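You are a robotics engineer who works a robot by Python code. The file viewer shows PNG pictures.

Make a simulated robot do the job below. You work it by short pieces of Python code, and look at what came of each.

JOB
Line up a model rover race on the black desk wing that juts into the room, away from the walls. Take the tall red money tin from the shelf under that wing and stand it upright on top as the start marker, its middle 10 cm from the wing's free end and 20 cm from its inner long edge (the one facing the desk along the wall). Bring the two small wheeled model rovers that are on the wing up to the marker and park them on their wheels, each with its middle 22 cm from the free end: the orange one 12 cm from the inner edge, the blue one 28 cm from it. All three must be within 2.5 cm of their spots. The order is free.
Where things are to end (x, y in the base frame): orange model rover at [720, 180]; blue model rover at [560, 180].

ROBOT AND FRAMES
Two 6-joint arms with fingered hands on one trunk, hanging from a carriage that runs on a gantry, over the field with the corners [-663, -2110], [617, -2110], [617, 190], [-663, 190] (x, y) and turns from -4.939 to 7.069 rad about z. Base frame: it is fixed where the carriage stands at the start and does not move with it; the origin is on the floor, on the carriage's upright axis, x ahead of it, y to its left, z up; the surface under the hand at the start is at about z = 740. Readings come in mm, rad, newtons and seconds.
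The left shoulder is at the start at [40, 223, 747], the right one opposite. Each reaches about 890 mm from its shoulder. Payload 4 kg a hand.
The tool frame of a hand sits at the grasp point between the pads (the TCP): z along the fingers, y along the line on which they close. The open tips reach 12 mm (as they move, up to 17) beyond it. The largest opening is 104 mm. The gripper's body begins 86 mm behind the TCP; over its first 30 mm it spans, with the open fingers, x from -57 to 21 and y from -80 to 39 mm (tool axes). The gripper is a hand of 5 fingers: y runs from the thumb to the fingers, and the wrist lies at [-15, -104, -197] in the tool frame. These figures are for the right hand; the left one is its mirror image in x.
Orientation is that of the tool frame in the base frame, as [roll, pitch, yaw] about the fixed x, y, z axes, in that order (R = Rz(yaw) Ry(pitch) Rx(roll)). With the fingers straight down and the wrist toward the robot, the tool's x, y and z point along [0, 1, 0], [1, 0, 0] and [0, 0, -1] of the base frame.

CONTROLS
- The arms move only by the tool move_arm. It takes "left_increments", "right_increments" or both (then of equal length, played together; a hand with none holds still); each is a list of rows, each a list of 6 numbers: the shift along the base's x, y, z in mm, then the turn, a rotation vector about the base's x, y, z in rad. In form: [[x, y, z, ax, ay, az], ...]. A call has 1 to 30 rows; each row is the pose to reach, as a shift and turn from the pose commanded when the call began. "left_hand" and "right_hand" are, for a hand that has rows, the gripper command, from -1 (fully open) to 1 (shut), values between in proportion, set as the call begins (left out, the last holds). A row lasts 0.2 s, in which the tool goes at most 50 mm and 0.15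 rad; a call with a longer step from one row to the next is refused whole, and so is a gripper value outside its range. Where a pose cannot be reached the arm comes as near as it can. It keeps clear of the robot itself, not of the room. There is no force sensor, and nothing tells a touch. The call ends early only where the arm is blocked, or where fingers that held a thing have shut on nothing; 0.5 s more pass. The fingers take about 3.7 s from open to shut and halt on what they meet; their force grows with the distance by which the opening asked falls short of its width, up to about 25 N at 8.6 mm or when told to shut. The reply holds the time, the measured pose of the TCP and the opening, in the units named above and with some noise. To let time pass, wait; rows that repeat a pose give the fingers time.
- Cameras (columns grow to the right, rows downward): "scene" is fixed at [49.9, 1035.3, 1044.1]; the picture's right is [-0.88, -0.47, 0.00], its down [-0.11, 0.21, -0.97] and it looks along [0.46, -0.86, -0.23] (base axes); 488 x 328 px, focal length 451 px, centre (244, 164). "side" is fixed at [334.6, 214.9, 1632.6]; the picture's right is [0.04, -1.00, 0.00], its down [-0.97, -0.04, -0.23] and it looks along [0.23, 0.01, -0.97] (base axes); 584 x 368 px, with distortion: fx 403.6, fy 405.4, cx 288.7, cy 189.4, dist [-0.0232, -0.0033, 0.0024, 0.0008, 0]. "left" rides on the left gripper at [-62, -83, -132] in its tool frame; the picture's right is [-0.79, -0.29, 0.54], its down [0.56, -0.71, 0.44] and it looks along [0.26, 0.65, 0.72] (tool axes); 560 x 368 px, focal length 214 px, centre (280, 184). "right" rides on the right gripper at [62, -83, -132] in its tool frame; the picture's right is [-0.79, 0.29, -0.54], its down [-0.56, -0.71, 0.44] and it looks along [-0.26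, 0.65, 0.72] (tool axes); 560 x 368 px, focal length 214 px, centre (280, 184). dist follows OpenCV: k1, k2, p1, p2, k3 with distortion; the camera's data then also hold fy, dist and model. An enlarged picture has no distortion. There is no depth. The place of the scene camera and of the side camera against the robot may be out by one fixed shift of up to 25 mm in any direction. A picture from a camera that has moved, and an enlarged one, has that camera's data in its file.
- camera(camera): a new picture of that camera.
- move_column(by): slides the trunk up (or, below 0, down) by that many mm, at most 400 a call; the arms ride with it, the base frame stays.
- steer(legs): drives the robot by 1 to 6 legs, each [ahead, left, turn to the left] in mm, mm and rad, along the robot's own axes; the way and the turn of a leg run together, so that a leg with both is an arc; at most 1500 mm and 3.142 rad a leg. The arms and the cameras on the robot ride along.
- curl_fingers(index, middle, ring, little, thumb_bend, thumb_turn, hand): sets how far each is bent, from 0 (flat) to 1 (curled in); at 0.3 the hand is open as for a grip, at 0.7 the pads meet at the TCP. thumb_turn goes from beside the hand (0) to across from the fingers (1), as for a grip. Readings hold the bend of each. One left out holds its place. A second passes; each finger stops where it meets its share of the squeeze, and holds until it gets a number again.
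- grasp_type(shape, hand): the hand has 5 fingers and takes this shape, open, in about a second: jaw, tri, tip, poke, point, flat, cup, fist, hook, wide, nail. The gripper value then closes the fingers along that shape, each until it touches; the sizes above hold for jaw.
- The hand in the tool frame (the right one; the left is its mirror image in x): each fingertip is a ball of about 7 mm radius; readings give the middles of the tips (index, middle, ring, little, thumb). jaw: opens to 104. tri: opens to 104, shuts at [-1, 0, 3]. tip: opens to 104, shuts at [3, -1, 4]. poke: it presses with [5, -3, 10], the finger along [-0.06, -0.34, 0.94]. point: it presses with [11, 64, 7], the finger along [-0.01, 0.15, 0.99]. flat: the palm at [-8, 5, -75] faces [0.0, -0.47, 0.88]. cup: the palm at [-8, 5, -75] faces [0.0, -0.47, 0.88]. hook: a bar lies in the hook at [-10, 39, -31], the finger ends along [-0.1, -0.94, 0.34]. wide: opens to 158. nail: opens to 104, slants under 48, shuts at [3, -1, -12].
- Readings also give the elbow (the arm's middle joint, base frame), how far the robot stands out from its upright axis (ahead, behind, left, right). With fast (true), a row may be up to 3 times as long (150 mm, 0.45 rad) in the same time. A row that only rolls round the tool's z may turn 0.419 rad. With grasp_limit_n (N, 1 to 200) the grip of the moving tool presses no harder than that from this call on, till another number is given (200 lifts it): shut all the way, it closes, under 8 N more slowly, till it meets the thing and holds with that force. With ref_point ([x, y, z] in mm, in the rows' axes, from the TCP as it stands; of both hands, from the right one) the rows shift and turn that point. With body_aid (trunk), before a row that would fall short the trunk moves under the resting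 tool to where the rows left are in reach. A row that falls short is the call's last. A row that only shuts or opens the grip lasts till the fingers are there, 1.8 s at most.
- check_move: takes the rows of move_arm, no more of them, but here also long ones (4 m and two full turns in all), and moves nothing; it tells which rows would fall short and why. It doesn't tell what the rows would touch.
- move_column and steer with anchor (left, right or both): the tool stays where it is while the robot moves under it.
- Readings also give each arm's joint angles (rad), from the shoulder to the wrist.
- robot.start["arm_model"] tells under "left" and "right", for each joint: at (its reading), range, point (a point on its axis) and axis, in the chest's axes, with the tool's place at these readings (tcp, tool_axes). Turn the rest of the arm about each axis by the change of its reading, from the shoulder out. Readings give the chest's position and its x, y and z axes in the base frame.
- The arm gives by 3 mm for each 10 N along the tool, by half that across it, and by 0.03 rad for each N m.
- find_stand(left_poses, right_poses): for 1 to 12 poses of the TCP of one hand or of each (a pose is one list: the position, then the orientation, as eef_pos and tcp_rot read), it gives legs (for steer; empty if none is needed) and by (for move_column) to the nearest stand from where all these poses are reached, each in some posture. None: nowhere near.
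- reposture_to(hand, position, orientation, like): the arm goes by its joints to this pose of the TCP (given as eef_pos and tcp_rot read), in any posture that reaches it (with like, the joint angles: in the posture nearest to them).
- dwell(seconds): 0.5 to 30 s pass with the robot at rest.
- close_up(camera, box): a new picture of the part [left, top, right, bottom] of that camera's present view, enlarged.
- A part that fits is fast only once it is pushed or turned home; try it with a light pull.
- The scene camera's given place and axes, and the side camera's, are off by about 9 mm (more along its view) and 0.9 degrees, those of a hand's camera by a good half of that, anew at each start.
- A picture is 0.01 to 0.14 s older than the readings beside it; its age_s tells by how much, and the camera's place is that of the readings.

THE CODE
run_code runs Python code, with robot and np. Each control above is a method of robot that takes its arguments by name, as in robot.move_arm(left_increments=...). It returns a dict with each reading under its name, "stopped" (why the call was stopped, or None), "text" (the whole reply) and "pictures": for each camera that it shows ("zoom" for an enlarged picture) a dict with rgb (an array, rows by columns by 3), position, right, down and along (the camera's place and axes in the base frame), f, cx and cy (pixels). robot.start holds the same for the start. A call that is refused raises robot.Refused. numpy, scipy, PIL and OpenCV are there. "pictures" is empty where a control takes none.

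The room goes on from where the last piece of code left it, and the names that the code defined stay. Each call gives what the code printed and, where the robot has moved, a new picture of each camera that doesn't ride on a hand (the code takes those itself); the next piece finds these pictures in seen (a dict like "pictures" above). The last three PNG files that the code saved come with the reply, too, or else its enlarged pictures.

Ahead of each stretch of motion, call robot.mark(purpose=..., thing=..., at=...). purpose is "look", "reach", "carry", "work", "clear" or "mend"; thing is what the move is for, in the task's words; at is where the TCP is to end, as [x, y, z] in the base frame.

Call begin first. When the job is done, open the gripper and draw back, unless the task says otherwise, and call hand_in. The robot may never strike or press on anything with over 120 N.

Request:
begin()

```text
The code runs in /workdir/runs/start0.
clock: 0.0
left_eef_pos: [475.3, 403.5, 922.3]
left_tcp_rot: [-3.14, 0.0, 1.571]
left_gripper_width: 103.8
left_shape: jaw
left_bend: [0.3, 0.3, 0.3, 0.3, 0.3, 0.98]
left_fingertips: [[-11.6, 58.4, 3.1], [10.1, 58.7, 4.1], [30.6, 58.9, -0.5], [55.2, 55.3, -17.8], [0.4, -59.3, 2.1]]
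left_joint angles: [0.003, 2.527, 0.0, 1.333, -0.536, 1.127, 2.991]
left_elbow: [68.5, 421.7, 1028.5]
right_eef_pos: [622.8, -9.0, 952.0]
right_tcp_rot: [-3.141, 0.0, 1.572]
right_gripper_width: 103.8
right_shape: jaw
right_bend: [0.3, 0.3, 0.3, 0.3, 0.3, 0.98]
right_fingertips: [[11.3, 58.0, 3.0], [-9.6, 58.4, 3.8], [-30.5, 58.9, 0.5], [-54.8, 54.7, -17.8], [0.5, -58.6, 1.9]]
right_joint angles: [2.089, -0.41, 0.0, 0.356, -0.052, -1.81, 0.394]
right_elbow: [300.7, -83.0, 928.4]
trunk travel left (down, up): [-160.0, 640.0]
robot x, y, heading: [-1.7, -4.1, -0.002]
stands out: [699.0, 94.0, 522.0, 296.0]
chest position: [0.6, 0.0, 747.6]
chest axes: [[1.0, 0.0, 0.0], [0.0, 1.0, 0.0], [0.0, 0.0, 1.0]]
at 0 s; pictures: scene, side
```

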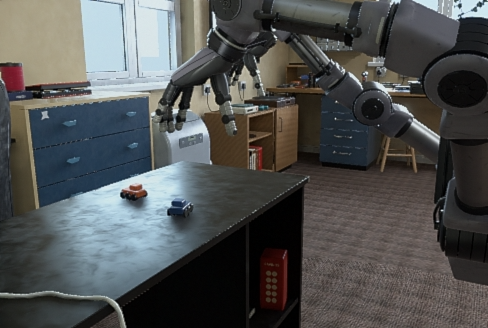

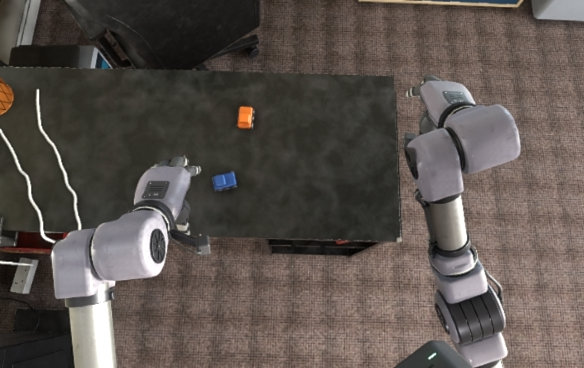

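```python
from PIL import Image
import json
print(robot.start.keys())
for k,v in robot.start['pictures'].items():
    print(k,{a:b for a,b in v.items() if a!='rgb'})
print(json.dumps(robot.start['arm_model'],default=lambda o:np.asarray(o).tolist()))
def save(p,name,s=1):
    im=Image.fromarray(np.asarray(p['rgb']).astype(np.uint8))
    if s!=1: im=im.resize((int(im.width*s),int(im.height*s)),Image.LANCZOS)
    im.save(name)
L0=robot.camera(camera='left')['pictures']['left']; R0=robot.camera(camera='right')['pictures']['right']
save(L0,'l.png',2);save(R0,'r.png',2); save(robot.start['pictures']['scene'],'s.png',2.5)
```

```text
dict_keys(['stopped', 'text', 'clock', 'left_eef_pos', 'left_tcp_rot', 'left_gripper_width', 'left_shape', 'left_bend', 'left_fingertips', 'left_joint angles', 'left_elbow', 'right_eef_pos', 'right_tcp_rot', 'right_gripper_width', 'right_shape', 'right_bend', 'right_fingertips', 'right_joint angles', 'right_elbow', 'trunk travel left (down, up)', 'robot x, y, heading', 'stands out', 'chest position', 'chest axes', 'pictures', 'arm_model'])
scene {'position': array([  49.9, 1035.3, 1044.1]), 'right': array([-0.8821, -0.471 ,  0.    ]), 'down': array([-0.1096,  0.2053, -0.9725]), 'along': array([ 0.4581, -0.8579, -0.2327]), 'f': 450.6, 'cx': 244.0, 'cy': 164.0, 'age_s': 0.085}
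right {'position': array([ 540.8,   51.8, 1085.7]), 'right': array([ 0.2899, -0.7886,  0.5424]), 'down': array([-0.7059, -0.5588, -0.4353]), 'along': array([ 0.6463, -0.2566, -0.7186]), 'f': 213.5, 'cx': 280.0, 'cy': 184.0, 'age_s': 0.078}
left {'position': array([ 391.7,  341.8, 1052.8]), 'right': array([-0.2882, -0.7892, -0.5422]), 'down': array([-0.7065,  0.5575, -0.436 ]), 'along': array([ 0.6464,  0.2574, -0.7183]), 'f': 213.5, 'cx': 280.0, 'cy': 184.0, 'age_s': 0.078}
side {'position': array([ 334.6,  214.9, 1632.6]), 'right': array([ 0.0397, -0.9992,  0.    ]), 'down': array([-0.9731, -0.0387, -0.2273]), 'along': array([ 0.2271,  0.009 , -0.9738]), 'f': 403.6, 'cx': 288.7, 'cy': 189.4, 'fy': 405.4, 'dist': array([-0.0232, -0.0033,  0.0024,  0.0008,  0.    ]), 'model': 'radial', 'age_s': 0.078}
{"left": {"at": [0.00314, 2.52671, 0.0, 1.3343, -0.53634, 1.12696, 2.99097], "range": [[-1.15192, 2.96706], [-0.40143, 2.56563], [0.0, 0.0], [0.03491, 2.51327], [-2.86234, 2.86234], [-2.00713, 2.00713], [-3.00197, 3.00197]], "point": [[40.0, 152.4, 0.0], [40.0, 223.0, 0.0], [39.7, 282.5, 84.4], [69.4, 421.5, 281.2], [158.2, 451.8, 324.5], [369.8, 418.3, 370.9], [402.9, 418.3, 327.0]], "axis": [[0.0, -1.0, 0.0], [1.0, 0.0, 0.0031], [0.0, 0.0, 0.0], [0.0018, 0.8169, -0.5768], [-0.9716, -0.1352, -0.1944], [-0.1195, 0.9887, -0.0903], [-0.6019, 0.0002, 0.7986]], "slides": [false, false, false, false, false, false, false], "tcp": [474.2, 403.3, 173.7], "tool_axes": [[0.0004, 1.0, 0.0], [1.0, -0.0004, 0.0001], [0.0001, 0.0, -1.0]]}, "right": {"at": [2.08881, -0.40998, 0.0, 0.35622, -0.05201, -1.80956, 0.39497], "range": [[-1.15192, 2.96706], [-0.40143, 2.56563], [0.0, 0.0], [0.03491, 2.51327], [-2.86234, 2.86234], [-2.00713, 2.00713], [-3.00197, 3.00197]], "point": [[40.0, -152.3,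 0.0], [40.0, -223.0, 0.0], [122.2, -181.8, 46.9], [299.2, -85.8, 182.6], [378.4, -44.7, 234.8], [518.2, -24.0, 402.3], [551.3, -24.0, 358.3]], "axis": [[0.0, -1.0, 0.0], [0.4952, 0.0, -0.8688], [0.0, 0.0, 0.0], [0.3463, -0.9171, 0.1974], [0.574, 0.3736, 0.7286], [0.3072, -0.9231, 0.2313], [0.6018, 0.0002, -0.7987]], "slides": [false, false, false, false, false, false, false], "tcp": [622.6, -8.9, 205.0], "tool_axes": [[0.0002, 1.0, 0.0004], [1.0, -0.0002, -0.0001], [-0.0001, 0.0004, -1.0]]}}
at 0 s; pictures: l.png, r.png, s.png
```

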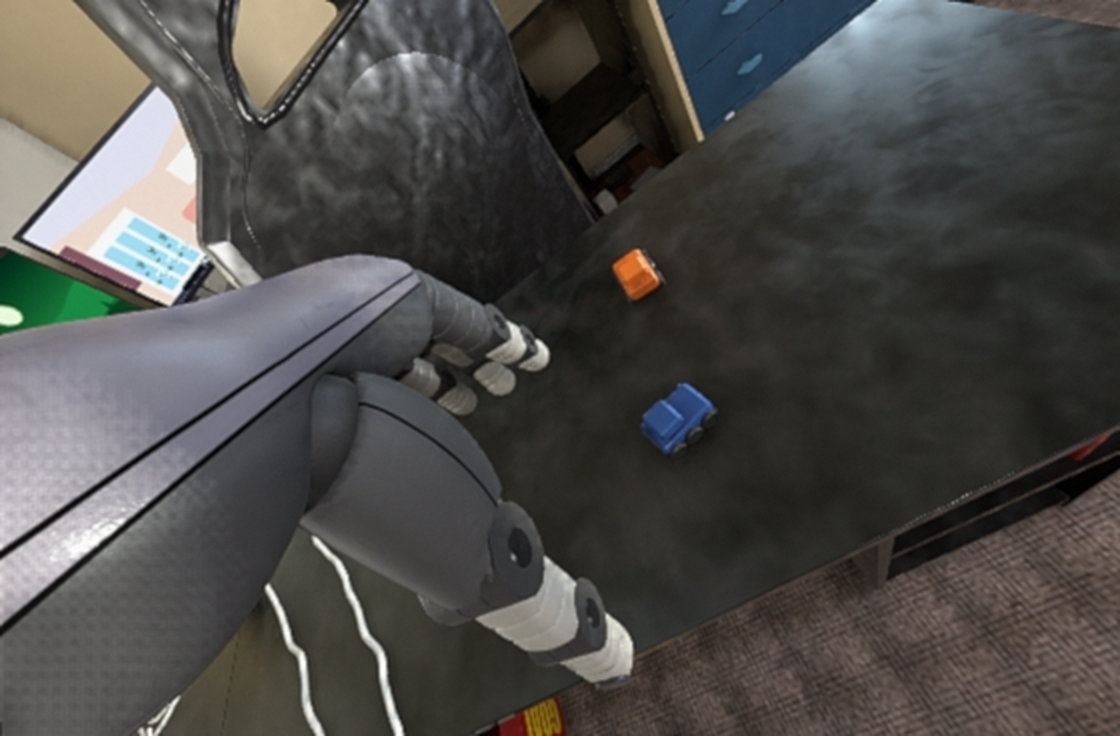

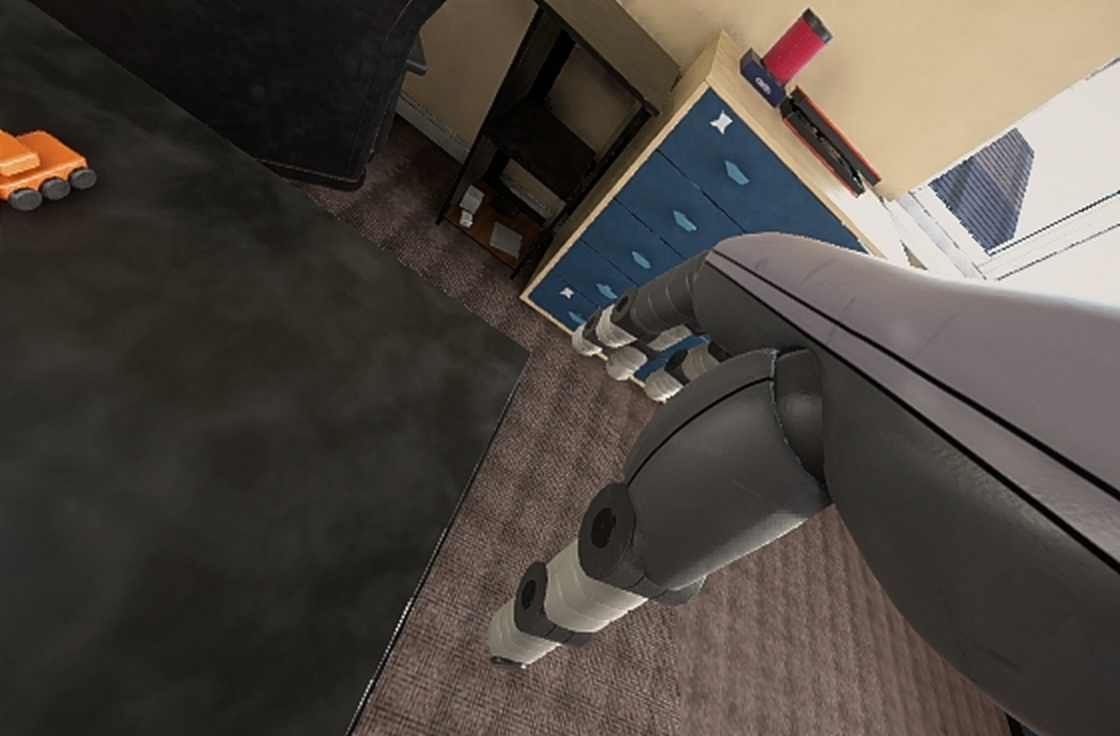

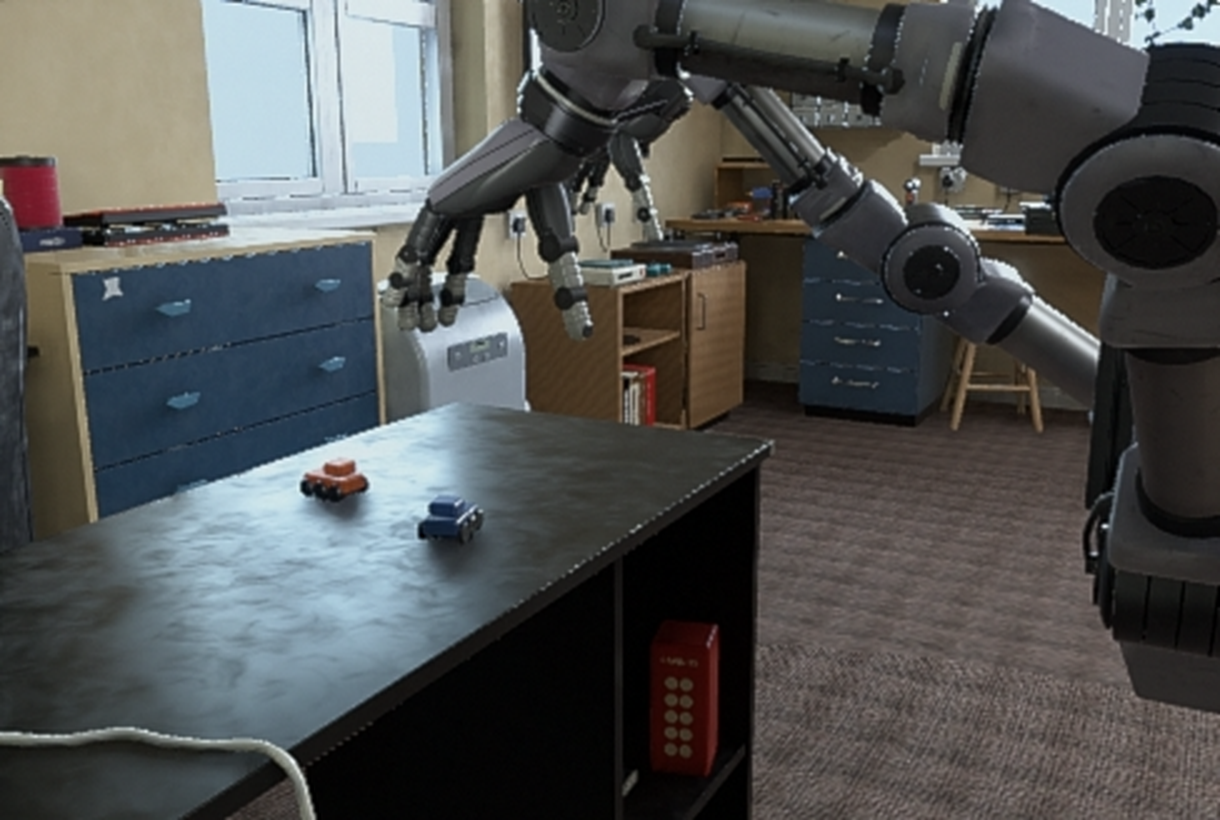

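```python
def zoom(cam,box,name=None,gamma=1.0,s=1):
    r=robot.close_up(camera=cam,box=box); p=r['pictures']['zoom']
    print(cam,box,p['rgb'].shape,{a:b for a,b in p.items() if a!='rgb'})
    if name:
        a=(np.asarray(p['rgb'])/255.)**gamma*255
        im=Image.fromarray(a.astype(np.uint8))
        if s!=1: im=im.resize((int(im.width*s),int(im.height*s)),Image.LANCZOS)
        im.save(name)
    return p
Z1=zoom('scene',[200,165,340,328],'z1.png',0.5,2)
Z2=zoom('scene',[110,170,210,230],'z2.png',0.8,2)
Z3=zoom('side',[250,200,420,290],'z3.png',0.6,2)
```

```text
scene [200, 165, 340, 328] (328, 488, 3) {'position': array([  49.9, 1035.3, 1044.1]), 'right': array([-0.8821, -0.471 ,  0.    ]), 'down': array([-0.1096,  0.2053, -0.9725]), 'along': array([ 0.4581, -0.8579, -0.2327]), 'f': 906.7, 'cx': 191.7, 'cy': -2.0, 'age_s': 0.085}
scene [110, 170, 210, 230] (328, 488, 3) {'position': array([  49.9, 1035.3, 1044.1]), 'right': array([-0.8821, -0.471 ,  0.    ]), 'down': array([-0.1096,  0.2053, -0.9725]), 'along': array([ 0.4581, -0.8579, -0.2327]), 'f': 2198.9, 'cx': 653.9, 'cy': -11.7, 'age_s': 0.085}
side [250, 200, 420, 290] (372, 584, 3) {'position': array([ 334.6,  214.9, 1632.6]), 'right': array([ 0.0397, -0.9992,  0.    ]), 'down': array([-0.9731, -0.0387, -0.2273]), 'along': array([ 0.2271,  0.009 , -0.9738]), 'f': 1383.5, 'cx': 132.8, 'cy': -3.7, 'age_s': 0.078}
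at 0 s; pictures: z1.png, z2.png, z3.png
```

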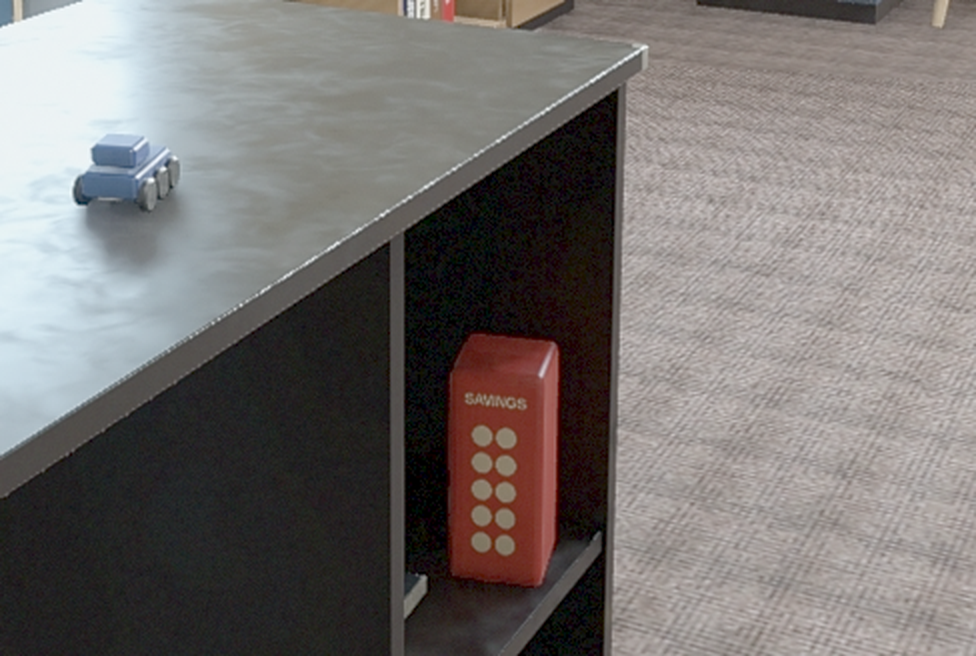

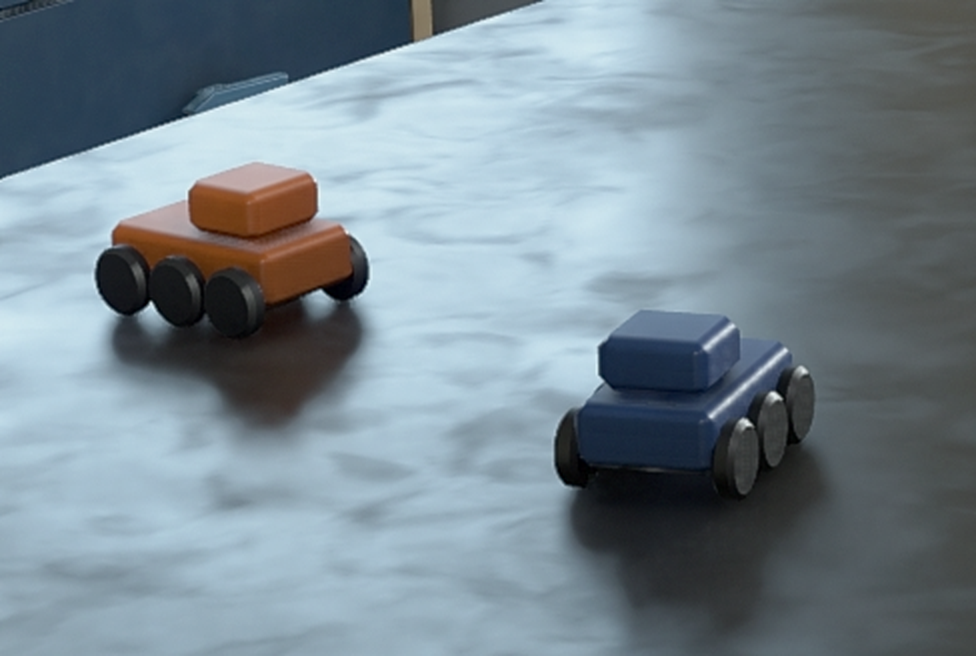

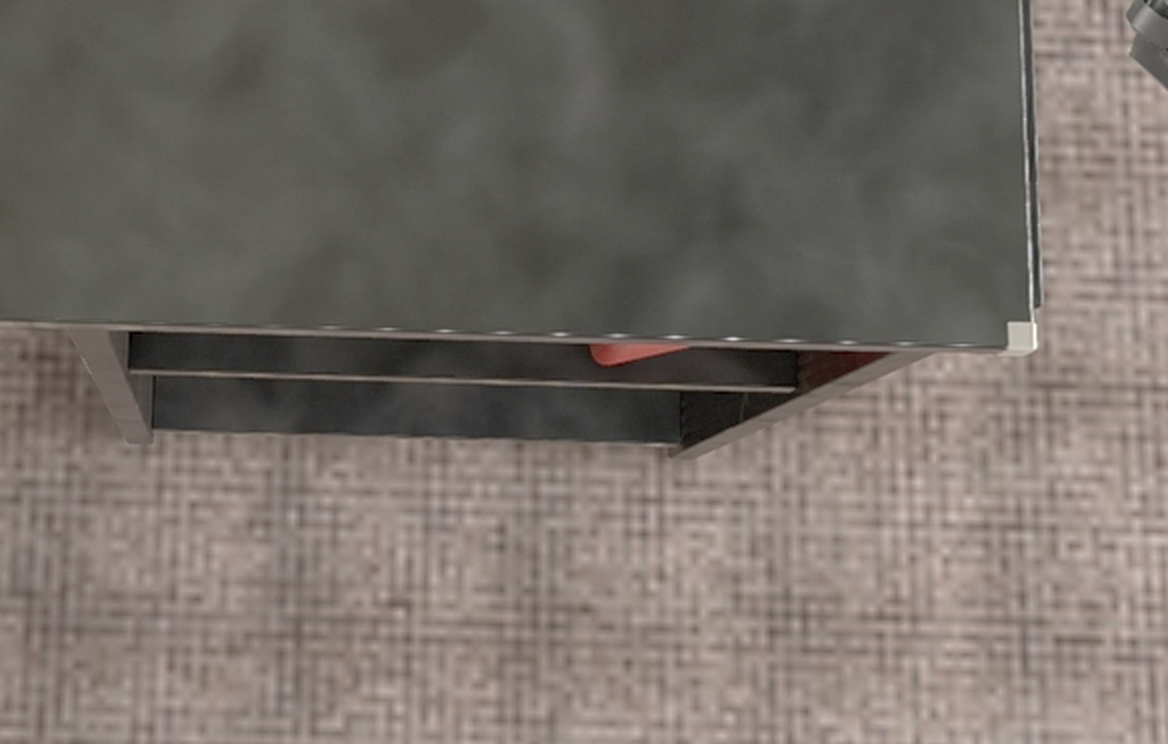

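```python
Z4=zoom('side',[190,60,430,260],'z4.png',0.7,2)
Z5=zoom('side',[190,95,290,200],'z5.png',0.8,2)
Z6=zoom('left',[420,200,560,300],'z6.png',0.5,2)
```

```text
side [190, 60, 430, 260] (372, 584, 3) {'position': array([ 334.6,  214.9, 1632.6]), 'right': array([ 0.0397, -0.9992,  0.    ]), 'down': array([-0.9731, -0.0387, -0.2273]), 'along': array([ 0.2271,  0.009 , -0.9738]), 'f': 750.4, 'cx': 252.1, 'cy': 241.4, 'age_s': 0.078}
side [190, 95, 290, 200] (372, 584, 3) {'position': array([ 334.6,  214.9, 1632.6]), 'right': array([ 0.0397, -0.9992,  0.    ]), 'down': array([-0.9731, -0.0387, -0.2273]), 'along': array([ 0.2271,  0.009 , -0.9738]), 'f': 1430.8, 'cx': 465.3, 'cy': 334.8, 'age_s': 0.078}
left [420, 200, 560, 300] (368, 560, 3) {'position': array([ 391.7,  341.8, 1052.8]), 'right': array([-0.2882, -0.7892, -0.5422]), 'down': array([-0.7065,  0.5575, -0.436 ]), 'along': array([ 0.6464,  0.2574, -0.7183]), 'f': 785.9, 'cx': -470.4, 'cy': -58.9, 'age_s': 0.078}
at 0 s; pictures: z4.png, z5.png, z6.png
```

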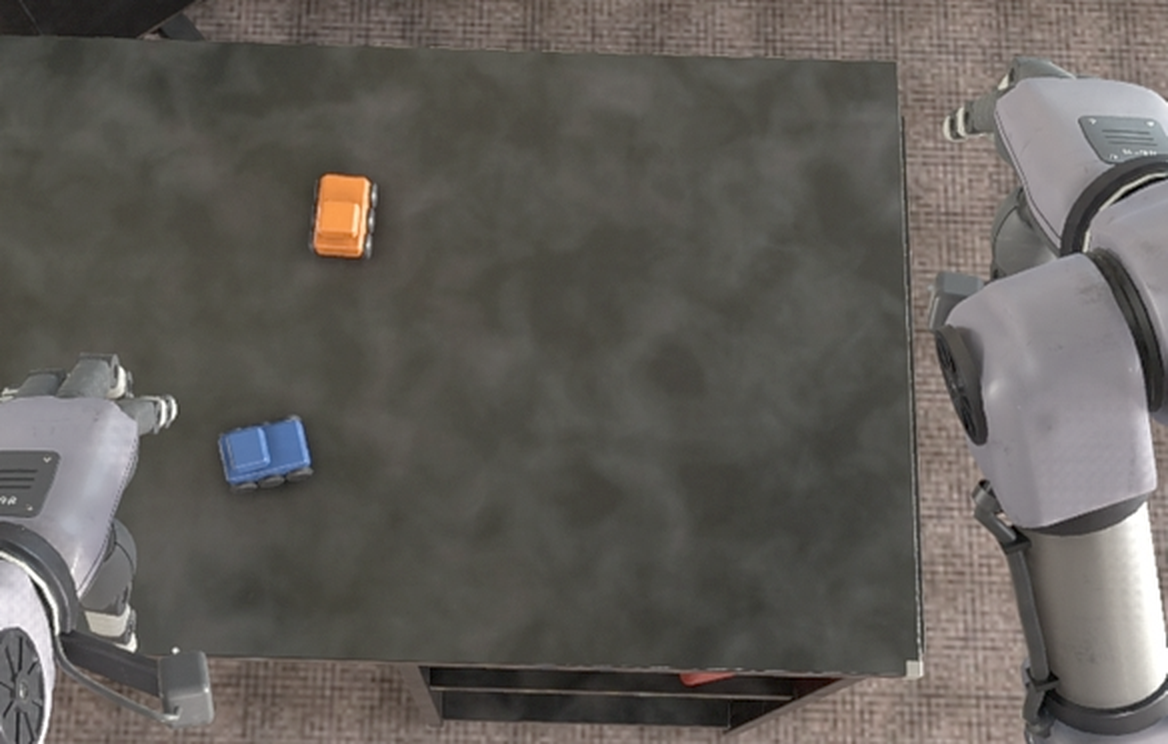

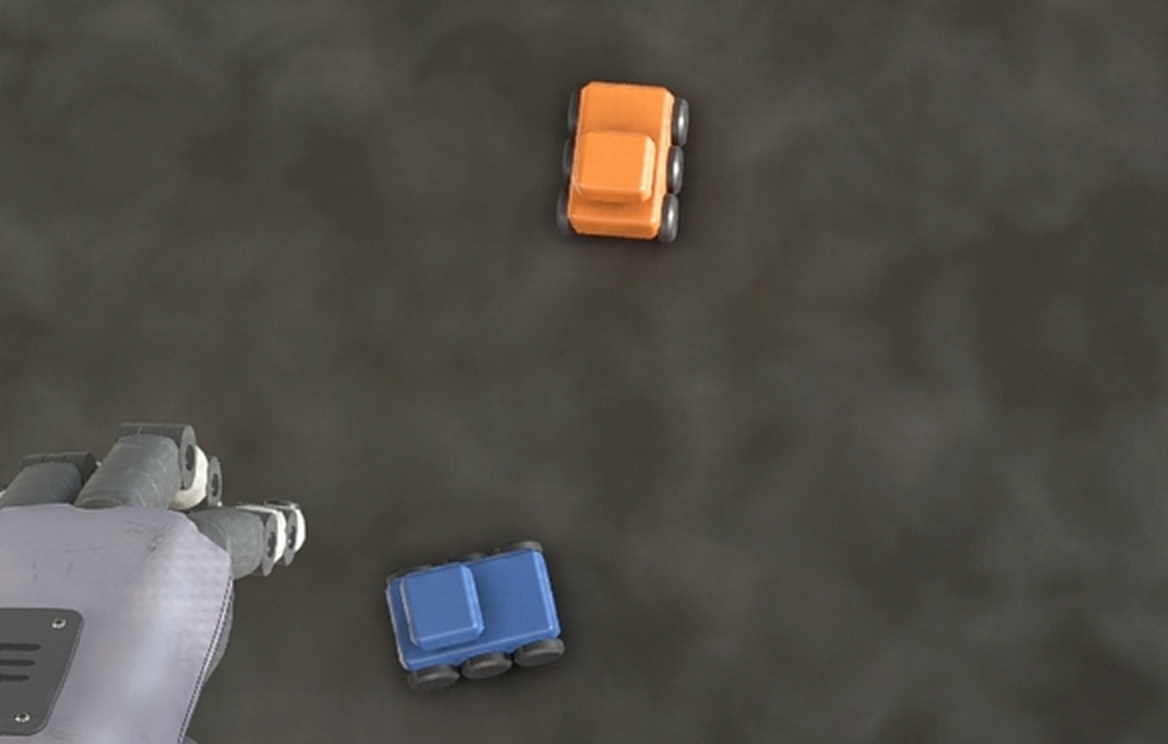

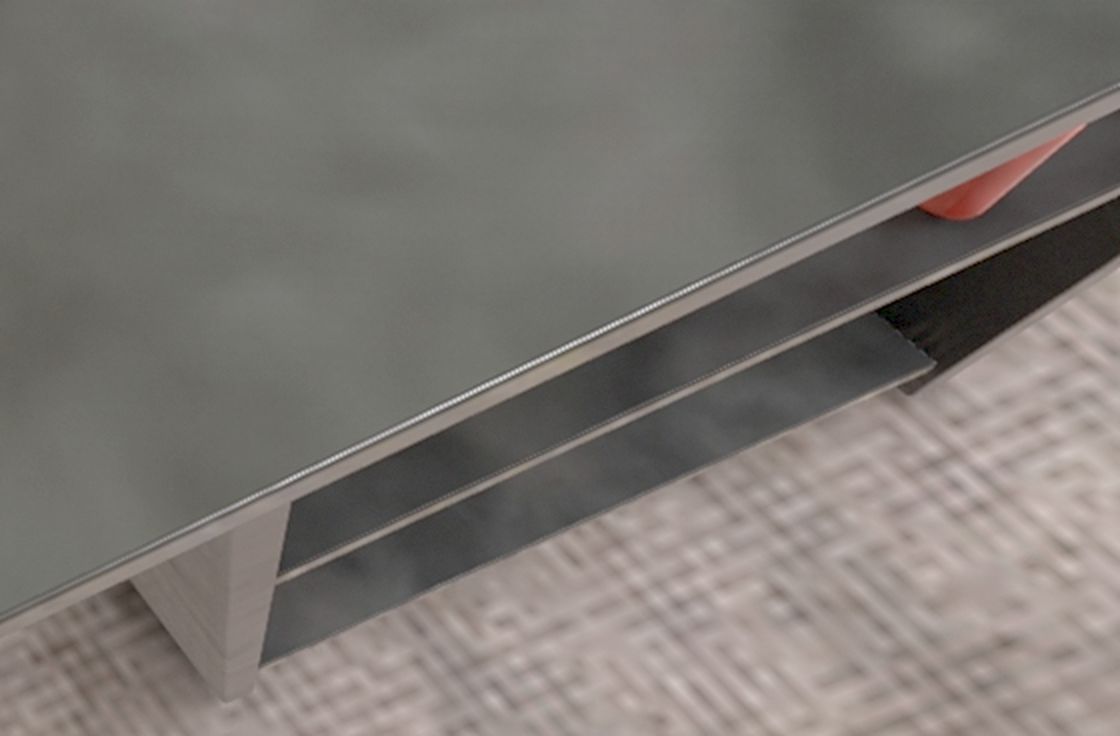

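```python
Z7=zoom('left',[280,110,400,240],'z7.png',0.7,2)
Z8=zoom('right',[0,30,120,130],'z8.png',0.7,2)
Z9=zoom('scene',[230,235,320,328],'z9.png',0.45,2)
```

```text
left [280, 110, 400, 240] (368, 560, 3) {'position': array([ 391.7,  341.8, 1052.8]), 'right': array([-0.2882, -0.7892, -0.5422]), 'down': array([-0.7065,  0.5575, -0.436 ]), 'along': array([ 0.6464,  0.2574, -0.7183]), 'f': 604.5, 'cx': 110.2, 'cy': 209.5, 'age_s': 0.078}
right [0, 30, 120, 130] (368, 560, 3) {'position': array([ 540.8,   51.8, 1085.7]), 'right': array([ 0.2899, -0.7886,  0.5424]), 'down': array([-0.7059, -0.5588, -0.4353]), 'along': array([ 0.6463, -0.2566, -0.7186]), 'f': 785.9, 'cx': 1030.4, 'cy': 566.7, 'age_s': 0.078}
scene [230, 235, 320, 328] (328, 488, 3) {'position': array([  49.9, 1035.3, 1044.1]), 'right': array([-0.8821, -0.471 ,  0.    ]), 'down': array([-0.1096,  0.2053, -0.9725]), 'along': array([ 0.4581, -0.8579, -0.2327]), 'f': 1589.2, 'cx': 134.7, 'cy': -250.4, 'age_s': 0.085}
at 0 s; pictures: z7.png, z8.png, z9.png
```

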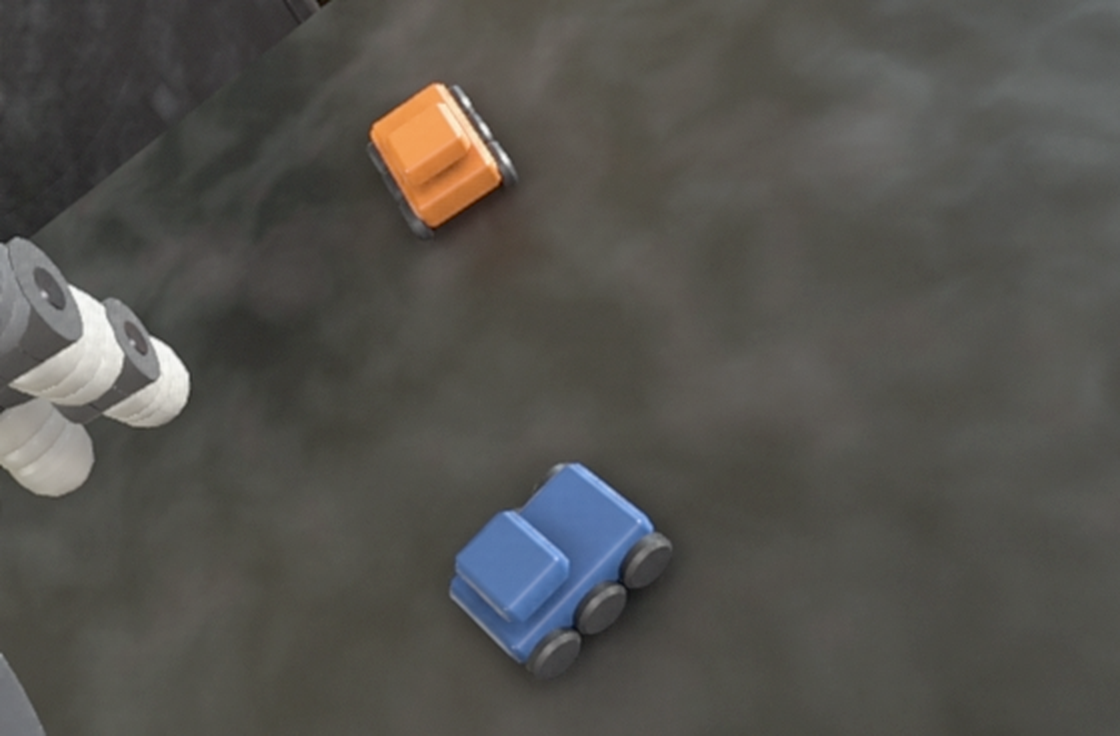

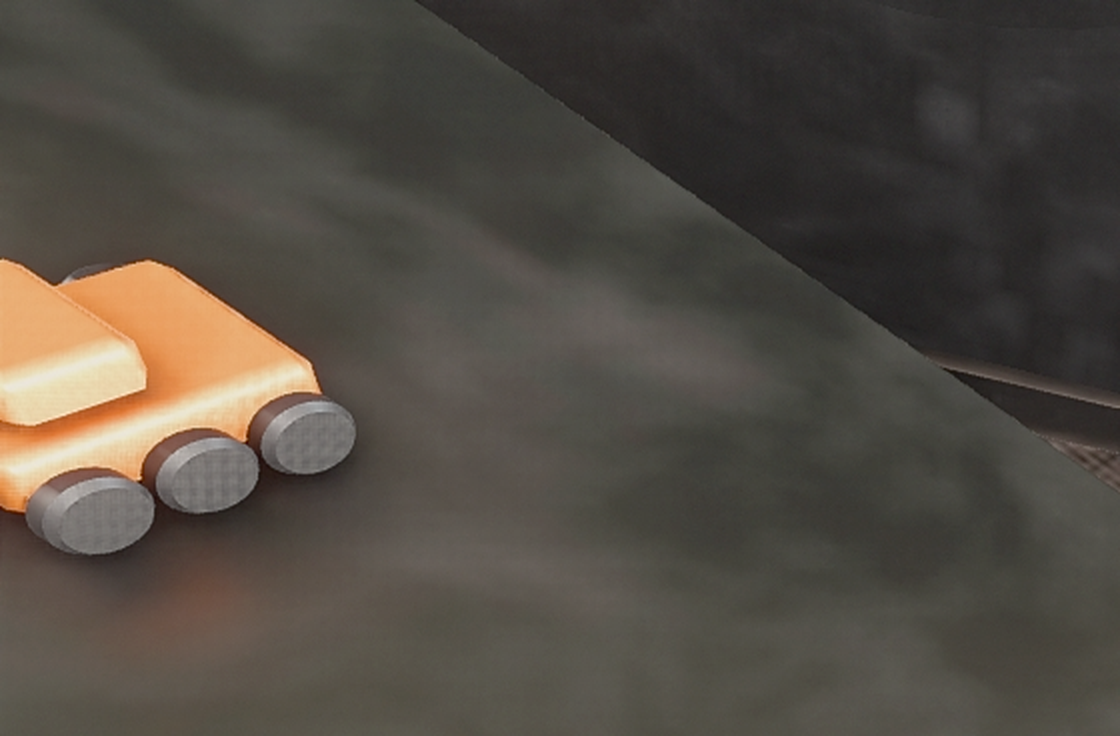

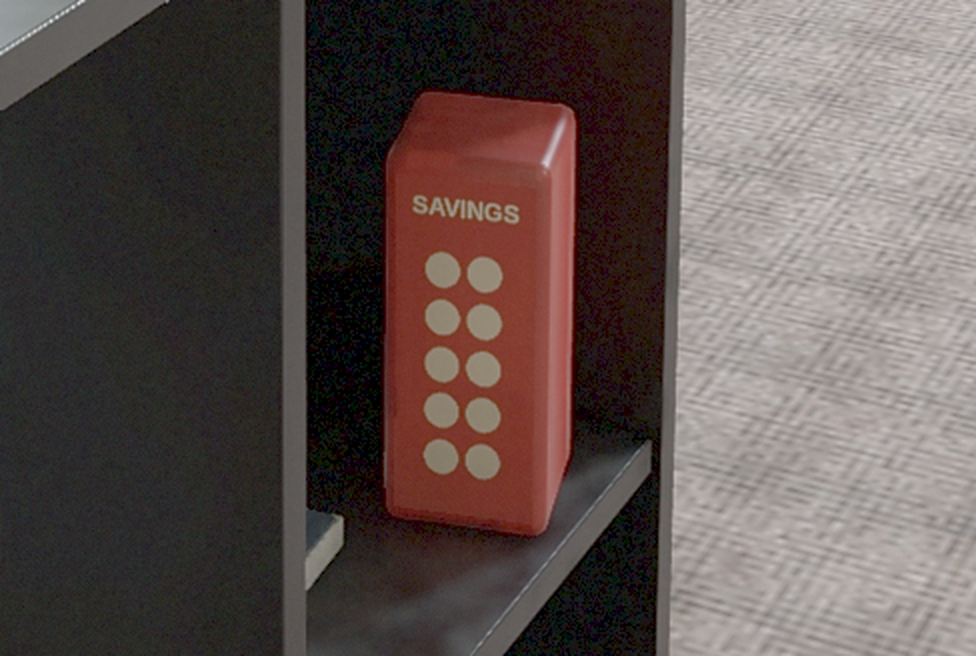

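```python
Z10=zoom('right',[150,130,330,368],'z10.png',0.6,2)
Z11=zoom('scene',[160,140,320,200],'z11.png',0.7,2)
Z12=zoom('scene',[140,60,280,145],'z12.png',0.7,2)
```

```text
right [150, 130, 330, 368] (368, 560, 3) {'position': array([ 540.8,   51.8, 1085.7]), 'right': array([ 0.2899, -0.7886,  0.5424]), 'down': array([-0.7059, -0.5588, -0.4353]), 'along': array([ 0.6463, -0.2566, -0.7186]), 'f': 330.2, 'cx': 341.8, 'cy': 83.5, 'age_s': 0.078}
scene [160, 140, 320, 200] (328, 488, 3) {'position': array([  49.9, 1035.3, 1044.1]), 'right': array([-0.8821, -0.471 ,  0.    ]), 'down': array([-0.1096,  0.2053, -0.9725]), 'along': array([ 0.4581, -0.8579, -0.2327]), 'f': 1374.3, 'cx': 256.2, 'cy': 145.7, 'age_s': 0.085}
scene [140, 60, 280, 145] (328, 488, 3) {'position': array([  49.9, 1035.3, 1044.1]), 'right': array([-0.8821, -0.471 ,  0.    ]), 'down': array([-0.1096,  0.2053, -0.9725]), 'along': array([ 0.4581, -0.8579, -0.2327]), 'f': 1570.6, 'cx': 362.5, 'cy': 378.4, 'age_s': 0.085}
at 0 s; pictures: z10.png, z11.png, z12.png
```

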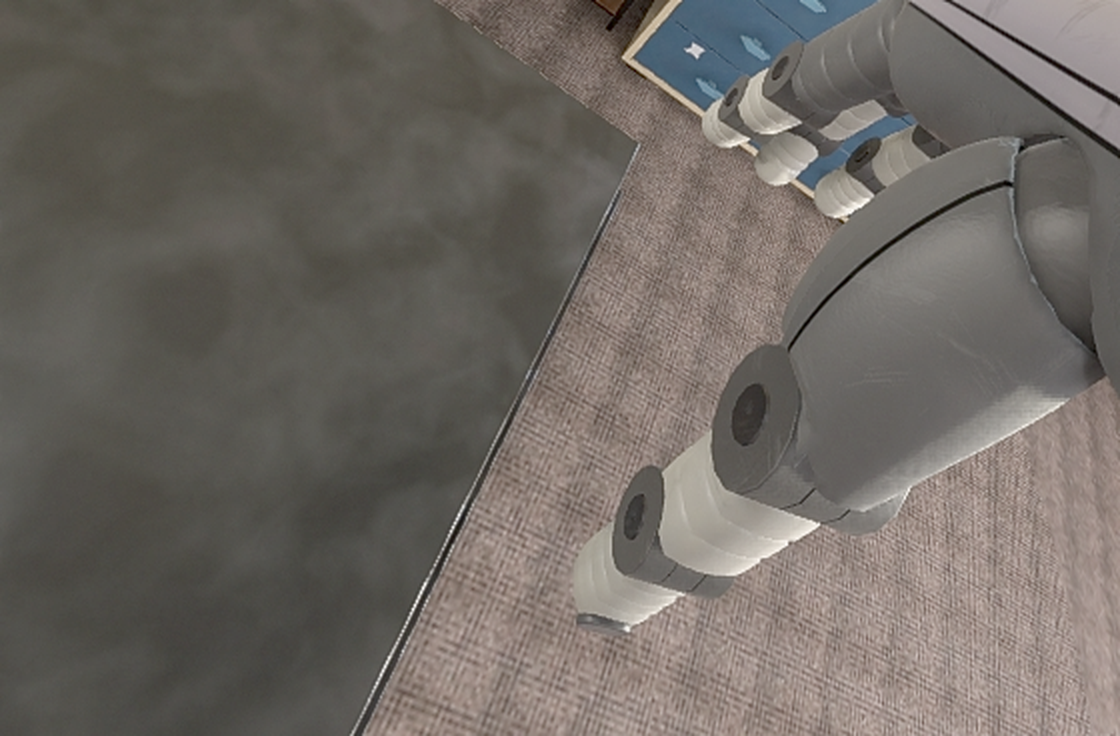

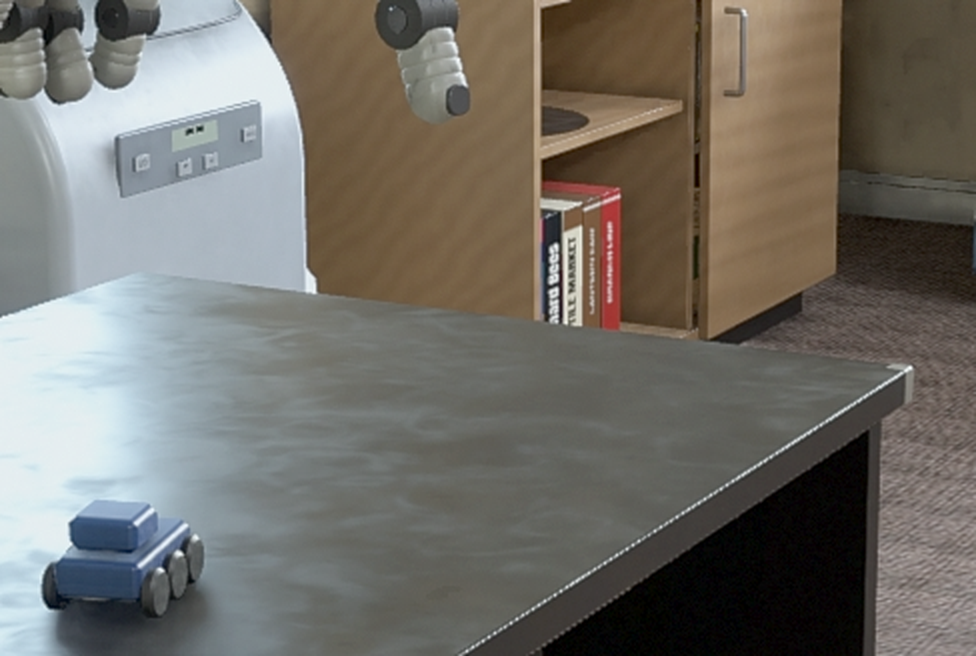

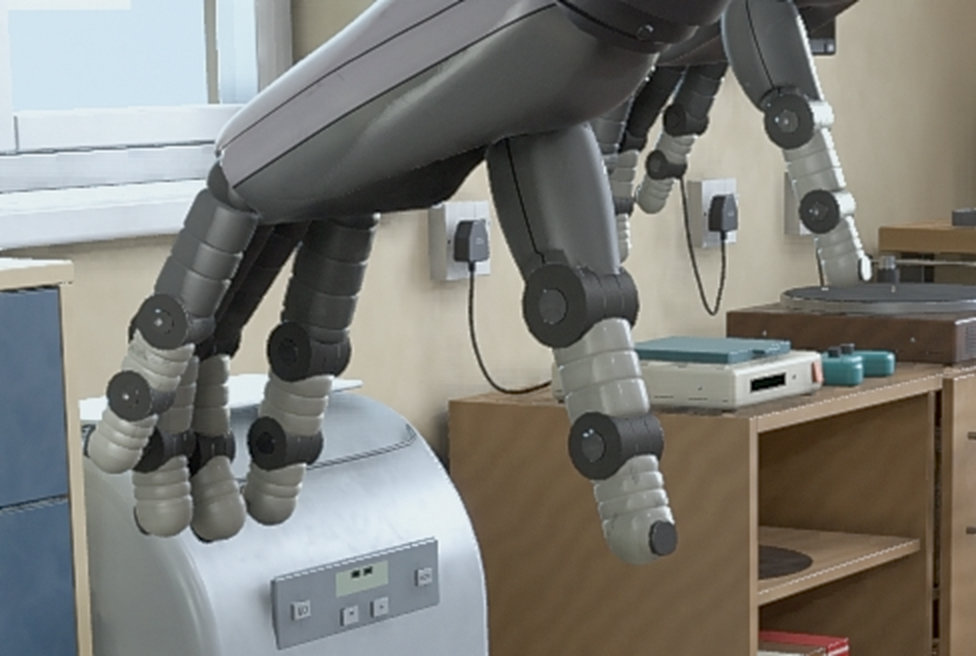

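```python
from scipy.spatial.transform import Rotation as Rot
from scipy.optimize import least_squares
np.set_printoptions(precision=3,suppress=True,linewidth=150)
S=robot.start
def Rm(rpy): return Rot.from_euler('xyz',rpy).as_matrix()
def camR(p):
    M=np.array([p['right'],p['down'],p['along']]).T
    u,s,vt=np.linalg.svd(M); return u@vt
def corr(p,d):
    R=camR(p); return np.array(p['position'])+R@d[:3], R@Rot.from_rotvec(d[3:]).as_matrix()
def proj(p,d,X):
    c,R=corr(p,d); q=(np.atleast_2d(X)-c)@R
    return np.c_[p['cx']+p['f']*q[:,0]/q[:,2],p['cy']+p['f']*q[:,1]/q[:,2]]
def ray(p,d,uv,s=2):
    c,R=corr(p,d); v=R@np.array([(uv[0]/s-p['cx'])/p['f'],(uv[1]/s-p['cy'])/p['f'],1]); return c,v/np.linalg.norm(v)
def hit(p,d,uv,val,ax=2,s=2):
    c,v=ray(p,d,uv,s); return c+v*(val-c[ax])/v[ax]
def tips(r,h): return np.array(r[h+'_eef_pos'])+np.array(r[h+'_fingertips'])@Rm(r[h+'_tcp_rot']).T
TL=tips(S,'left');TR=tips(S,'right')
cams=['scene','side','left','right']
obs={'FC':[('side',Z4,(895,62)),('scene',Z11,(138,272)),('right',Z10,(639,144))],
'NC':[('side',Z3,(1037,349)),('scene',Z11,(913,367))],
'ow1':[('right',Z8,(105,517)),('side',Z5,(673,218))],
'ow2':[('right',Z8,(212,477)),('side',Z5,(679,170))],
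'ow3':[('right',Z8,(315,439)),('side',Z5,(685,122))],
'bw1':[('left',Z7,(557,657)),('scene',Z2,(743,459)),('side',Z5,(434,681))],
'bw2':[('left',Z7,(604,611)),('scene',Z2,(774,431)),('side',Z5,(487,668))],
'bw3':[('left',Z7,(650,564)),('scene',Z2,(803,405)),('side',Z5,(540,655))],
'oc':[('left',Z7,(424,137)),('scene',Z2,(254,180)),('side',Z5,(614,162))],
'bc':[('left',Z7,(509,562)),('scene',Z2,(670,329)),('side',Z5,(440,603))],
'shR':[('scene',Z9,(648,441)),('side',Z3,(797,386))],
'shL':[('left',Z6,(277,576)),('side',Z3,(130,369))],
'sh2L':[('left',Z6,(260,665)),('side',Z3,(153,428))],
'sh2R':[('left',Z6,(935,363)),('side',Z3,(680,443))],
}
known=[('scene',Z12,(640,533),TL[4]),('scene',Z12,(270,498),TL[0]),('scene',Z12,(218,514),TL[1]),('scene',Z12,(163,510),TL[2]),('scene',Z12,(112,449),TL[3]),
('scene',Z12,(843,265),TR[4]),('scene',Z12,(652,197),TR[0]),('side',Z4,(956,125),TR[0]),('side',Z5,(280,526),TL[0]),
('left',Z7,(150,385),TL[0]),('left',Z7,(52,453),TL[1]),('right',Z10,(724,126),TR[0]),('right',Z10,(777,163),TR[1]),('right',Z10,(836,197),TR[2])]
edges=[('f','side',Z4,(200,41)),('f','side',Z4,(550,52)),('f','right',Z8,(415,0)),('f','right',Z8,(1120,489)),('f','left',Z7,(330,2)),('f','left',Z7,(32,236)),('f','scene',Z2,(0,179)),('f','scene',Z2,(540,2)),
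('n','side',Z3,(20,322)),('n','side',Z3,(500,333)),('n','left',Z6,(0,615)),('n','left',Z6,(1120,85)),('n','scene',Z1,(0,458)),('n','scene',Z11,(468,654)),
('e','right',Z10,(360,736)),('e','right',Z10,(520,402)),('e','scene',Z11,(530,320))]
def tri(lst,D,s=2):
    A=np.zeros((3,3));b=np.zeros(3)
    for c,p,uv in lst:
        o,v=ray(p,D[c],uv,s);M=np.eye(3)-np.outer(v,v);A+=M;b+=M@o
    return np.linalg.solve(A,b)
D0={c:np.zeros(6) for c in cams}
names=list(obs)
X0=np.array([tri(obs[n],D0) for n in names])
def unpack(x):
    D={c:x[6*i:6*i+6] for i,c in enumerate(cams)}
    return D,x[24:29],x[29:].reshape(-1,3)
def res(x,verbose=False):
    D,(xf,xn,ye,zt,yaw),X=unpack(x);r=[]
    for c in cams:
        r+=list(D[c][:3]/(15 if c in('scene','side') else 4))+list(D[c][3:]/(0.012 if c in('scene','side') else 0.007))
    def e(c,p,uv,P,sig):
        o,v=ray(p,D[c],uv); dist=np.linalg.norm(P-o)
        return (proj(p,D[c],P)[0]-np.array(uv)/2)/p['f']*dist/sig
    for n,P in zip(names,X):
        for c,p,uv in obs[n]:
            k=e(c,p,uv,P,1.0);r+=list(k)
            if verbose: print(n,c,k)
    for c,p,uv,P in known:
        k=e(c,p,uv,P,1.5);r+=list(k)
        if verbose: print('tip',c,k)
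    def loc(P):
        q=P[:2]-[640,60]; return np.array([np.cos(yaw)*q[0]+np.sin(yaw)*q[1]+640,-np.sin(yaw)*q[0]+np.cos(yaw)*q[1]+60])
    for t,c,p,uv in edges:
        q=loc(hit(p,D[c],uv,zt)); k={'f':q[0]-xf,'n':q[0]-xn,'e':q[1]-ye}[t]/(3 if c=='scene' else 1.2); r.append(k)
        if verbose: print('edge',t,c,k)
    a=loc(X[0]);b=loc(X[1])
    r+=[a[0]-xf,a[1]-ye,X[0][2]-zt,b[0]-xn,b[1]-ye,X[1][2]-zt,(zt-740)/4]
    return np.array(r)
x0=np.r_[np.zeros(24),840,420,-40,740,0,X0.ravel()]
sol=least_squares(res,x0,x_scale='jac',loss='soft_l1')
D,desk,X=unpack(sol.x);res(sol.x,True)
print(D,desk)
for n,a,b in zip(names,X,X0):print(n,a,b)
```

```text
FC side [ 0.796 -0.475]
FC scene [0.218 0.018]
FC right [ 0.154 -0.02 ]
NC side [-0.331 -0.305]
NC scene [0.308 0.039]
ow1 right [ 0.027 -0.041]
ow1 side [-0.008  0.084]
ow2 right [ 0.119 -0.164]
ow2 side [-0.044  0.345]
ow3 right [ 0.109 -0.135]
ow3 side [-0.049  0.281]
bw1 left [0.035 0.025]
bw1 scene [0.051 0.006]
bw1 side [-0.043 -0.087]
bw2 left [-0.06  -0.078]
bw2 scene [-0.094 -0.003]
bw2 side [0.061 0.186]
bw3 left [ 0.053 -0.062]
bw3 scene [-0.297 -0.06 ]
bw3 side [0.055 0.29 ]
oc left [ 0.175 -0.351]
oc scene [-0.214  0.055]
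oc side [-0.209  0.291]
bc left [-0.528 -0.434]
bc scene [0.384 0.264]
bc side [0.04  0.216]
shR scene [-0.02  -0.001]
shR side [0.007 0.019]
shL left [0.001 0.005]
shL side [ 0.001 -0.007]
sh2L left [-0.011 -0.07 ]
sh2L side [-0.029  0.107]
sh2R left [-0.027 -0.086]
sh2R side [-0.023  0.166]
tip scene [-0.254 -0.02 ]
tip scene [-0.066 -0.041]
tip scene [-0.052 -0.2  ]
tip scene [ 0.454 -0.732]
tip scene [-0.315 -0.002]
tip scene [0.801 0.54 ]
tip scene [-23.32  16.93]
tip side [-0.229  1.566]
tip side [-0.008 -0.151]
tip left [-0.253 -0.383]
tip left [-0.047  0.215]
tip right [ 0.706 -0.041]
tip right [0.326 0.34 ]
tip right [-0.064 -0.26 ]
edge f side -0.2518774202077149
edge f side -0.8459897652078515
edge f right 0.24592730123780865
edge f right 0.9683924100185475
edge f left 0.18352275891686531
edge f left 0.3809529439269947
edge f scene -0.09450616669641931
edge f scene -0.5956002881179453
edge n side -1.019779248327287
edge n side -0.18921702884436326
edge n left 0.14718801279277235
edge n left 0.5507750882141712
edge n scene 0.9473242316954043
edge n scene 0.08698465243179498
edge e right -0.516846103023075
edge e right -0.5550012251909446
edge e scene 0.45919757200574435
{'scene': array([ -0.391,   7.408, -14.25 ,   0.004,  -0.006,   0.002]), 'side': array([-5.96 ,  5.765, -2.431,  0.007,  0.007,  0.01 ]), 'left': array([ 2.301, -6.651,  0.778,  0.006,  0.009, -0.003]), 'right': array([-6.954, -0.65 ,  2.928, -0.007, -0.004,  0.003])} [836.768 432.857 -29.413 739.836   0.   ]
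FC [836.475 -27.454 739.313] [831.593 -27.23  745.191]
NC [432.826 -29.666 739.924] [431.215 -29.513 743.81 ]
ow1 [691.324 311.566 750.381] [694.458 314.211 744.991]
ow2 [707.875 310.398 750.88 ] [711.286 313.034 745.727]
ow3 [724.998 309.231 751.15 ] [728.512 311.824 746.341]
bw1 [532.62  379.587 749.705] [524.967 382.104 757.663]
bw2 [537.084 362.955 749.703] [529.518 365.806 757.356]
bw3 [541.768 346.428 749.536] [534.281 349.579 756.866]
oc [701.032 329.567 771.834] [690.63  333.371 778.097]
bc [552.084 375.317 772.125] [544.212 377.858 779.343]
shR [453.561 -19.751 391.246] [449.128 -16.91  401.034]
shL [450.323 277.523 412.294] [453.317 283.214 332.202]
sh2L [449.739 278.266  97.707] [452.708 286.987 -32.133]
sh2R [453.437 -18.259  53.914] [454.715 -24.362 -14.418]
at 0 s; pictures: none, as the robot has not moved
```

```python
known.pop(6)
sol=least_squares(res,sol.x,x_scale='jac',loss='soft_l1')
D,desk,X=unpack(sol.x);print(D,desk)
P=dict(zip(names,X))
for n in names: print(n,P[n])
zs=P['shR'][2]
for uv in [(648,441),(472,654),(386,517),(543,537),(570,462),(342,545),(306,590)]: print('scene',uv,hit(Z9,D['scene'],uv,zs))
for uv in [(130,369),(797,386),(597,366),(688,349),(590,346)]: print('side',uv,hit(Z3,D['side'],uv,zs))
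for uv in [(277,576),(1120,186),(965,219),(920,208),(985,213)]: print('left',uv,hit(Z6,D['left'],uv,zs))
# uprights
for uv in [(391,243),(403,236),(393,650),(404,650),(619,90),(626,86),(606,650),(612,650)]: print('upr',uv,[hit(Z1,D['scene'],uv,x,0) for x in (445,450)])
for uv in [(648,48),(647,70),(0,458),(0,498)]: print('top',uv,hit(Z1,D['scene'],uv,desk[1],0))
for uv in [(127,442),(152,443),(670,457),(693,459)]: print('foot',uv,hit(Z3,D['side'],uv,0))
for uv in [(222,702),(252,694)]: print('foot',uv,hit(Z6,D['left'],uv,0))
```

```text
{'scene': array([ -2.333,   9.14 , -14.365,   0.006,  -0.003,   0.002]), 'side': array([-7.073,  5.784, -2.45 ,  0.006,  0.009,  0.011]), 'left': array([ 2.12 , -6.528,  0.093,  0.007,  0.009, -0.002]), 'right': array([-7.138, -0.794,  2.316, -0.008, -0.004,  0.003])} [835.245 432.003 -29.285 741.099  -0.001]
FC [834.833 -27.534 740.814]
NC [431.836 -29.346 741.102]
ow1 [690.891 311.248 750.715]
ow2 [707.42  310.054 751.224]
ow3 [724.517 308.859 751.505]
bw1 [532.338 379.481 750.081]
bw2 [536.766 362.838 750.115]
bw3 [541.41  346.301 749.986]
oc [700.433 329.208 772.523]
bc [551.787 375.186 772.515]
shR [452.552 -19.727 392.836]
shL [449.993 277.356 410.835]
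sh2L [449.611 277.939  92.033]
sh2R [452.691 -19.248  51.459]
scene (648, 441) [452.557 -19.725 392.836]
scene (472, 654) [453.214 144.441 392.836]
scene (386, 517) [519.136  78.649 392.836]
scene (543, 537) [461.323  63.614 392.836]
scene (570, 462) [473.468   9.349 392.836]
scene (342, 545) [525.026 103.648 392.836]
scene (306, 590) [523.014 136.326 392.836]
side (130, 369) [451.795 278.174 392.836]
side (797, 386) [452.547 -19.729 392.836]
side (597, 366) [458.952  69.594 392.836]
side (688, 349) [467.676  28.827 392.836]
side (590, 346) [467.79   72.724 392.836]
left (277, 576) [451.507 275.703 392.836]
left (1120, 186) [452.585  35.334 392.836]
left (965, 219) [460.651  67.046 392.836]
left (920, 208) [467.565  72.223 392.836]
left (985, 213) [459.956  62.479 392.836]
upr (391, 243) [array([445.   , 299.462, 714.331]), array([450.   , 290.087, 710.285])]
upr (403, 236) [array([445.   , 286.597, 713.738]), array([450.   , 277.062, 709.684])]
upr (393, 650) [array([445.   , 298.171, 486.561]), array([450.   , 288.78 , 479.672])]
upr (404, 650) [array([445.   , 285.681, 479.421]), array([450.   , 276.135, 472.443])]
upr (619, 90) [array([445.   , -13.98 , 713.565]), array([450.   , -27.267, 709.509])]
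upr (626, 86) [array([445.   , -26.623, 713.053]), array([450.   , -40.067, 708.99 ])]
upr (606, 650) [array([445.   , -18.769, 305.363]), array([450.   , -32.116, 296.212])]
upr (612, 650) [array([445.   , -30.731, 298.524]), array([450.   , -44.227, 289.288])]
top (648, 48) [432.003 -30.149 739.429]
top (647, 70) [432.003 -29.551 724.817]
top (0, 458) [432.003 609.988 742.808]
top (0, 498) [432.003 611.117 728.251]
foot (127, 442) [448.45  296.153   0.   ]
foot (152, 443) [448.277 281.535   0.   ]
foot (670, 457) [448.579 -21.192   0.   ]
foot (693, 459) [447.796 -34.626   0.   ]
foot (222, 702) [447.417 297.536   0.   ]
foot (252, 694) [445.549 283.773   0.   ]
at 0 s; pictures: none, as the robot has not moved
```

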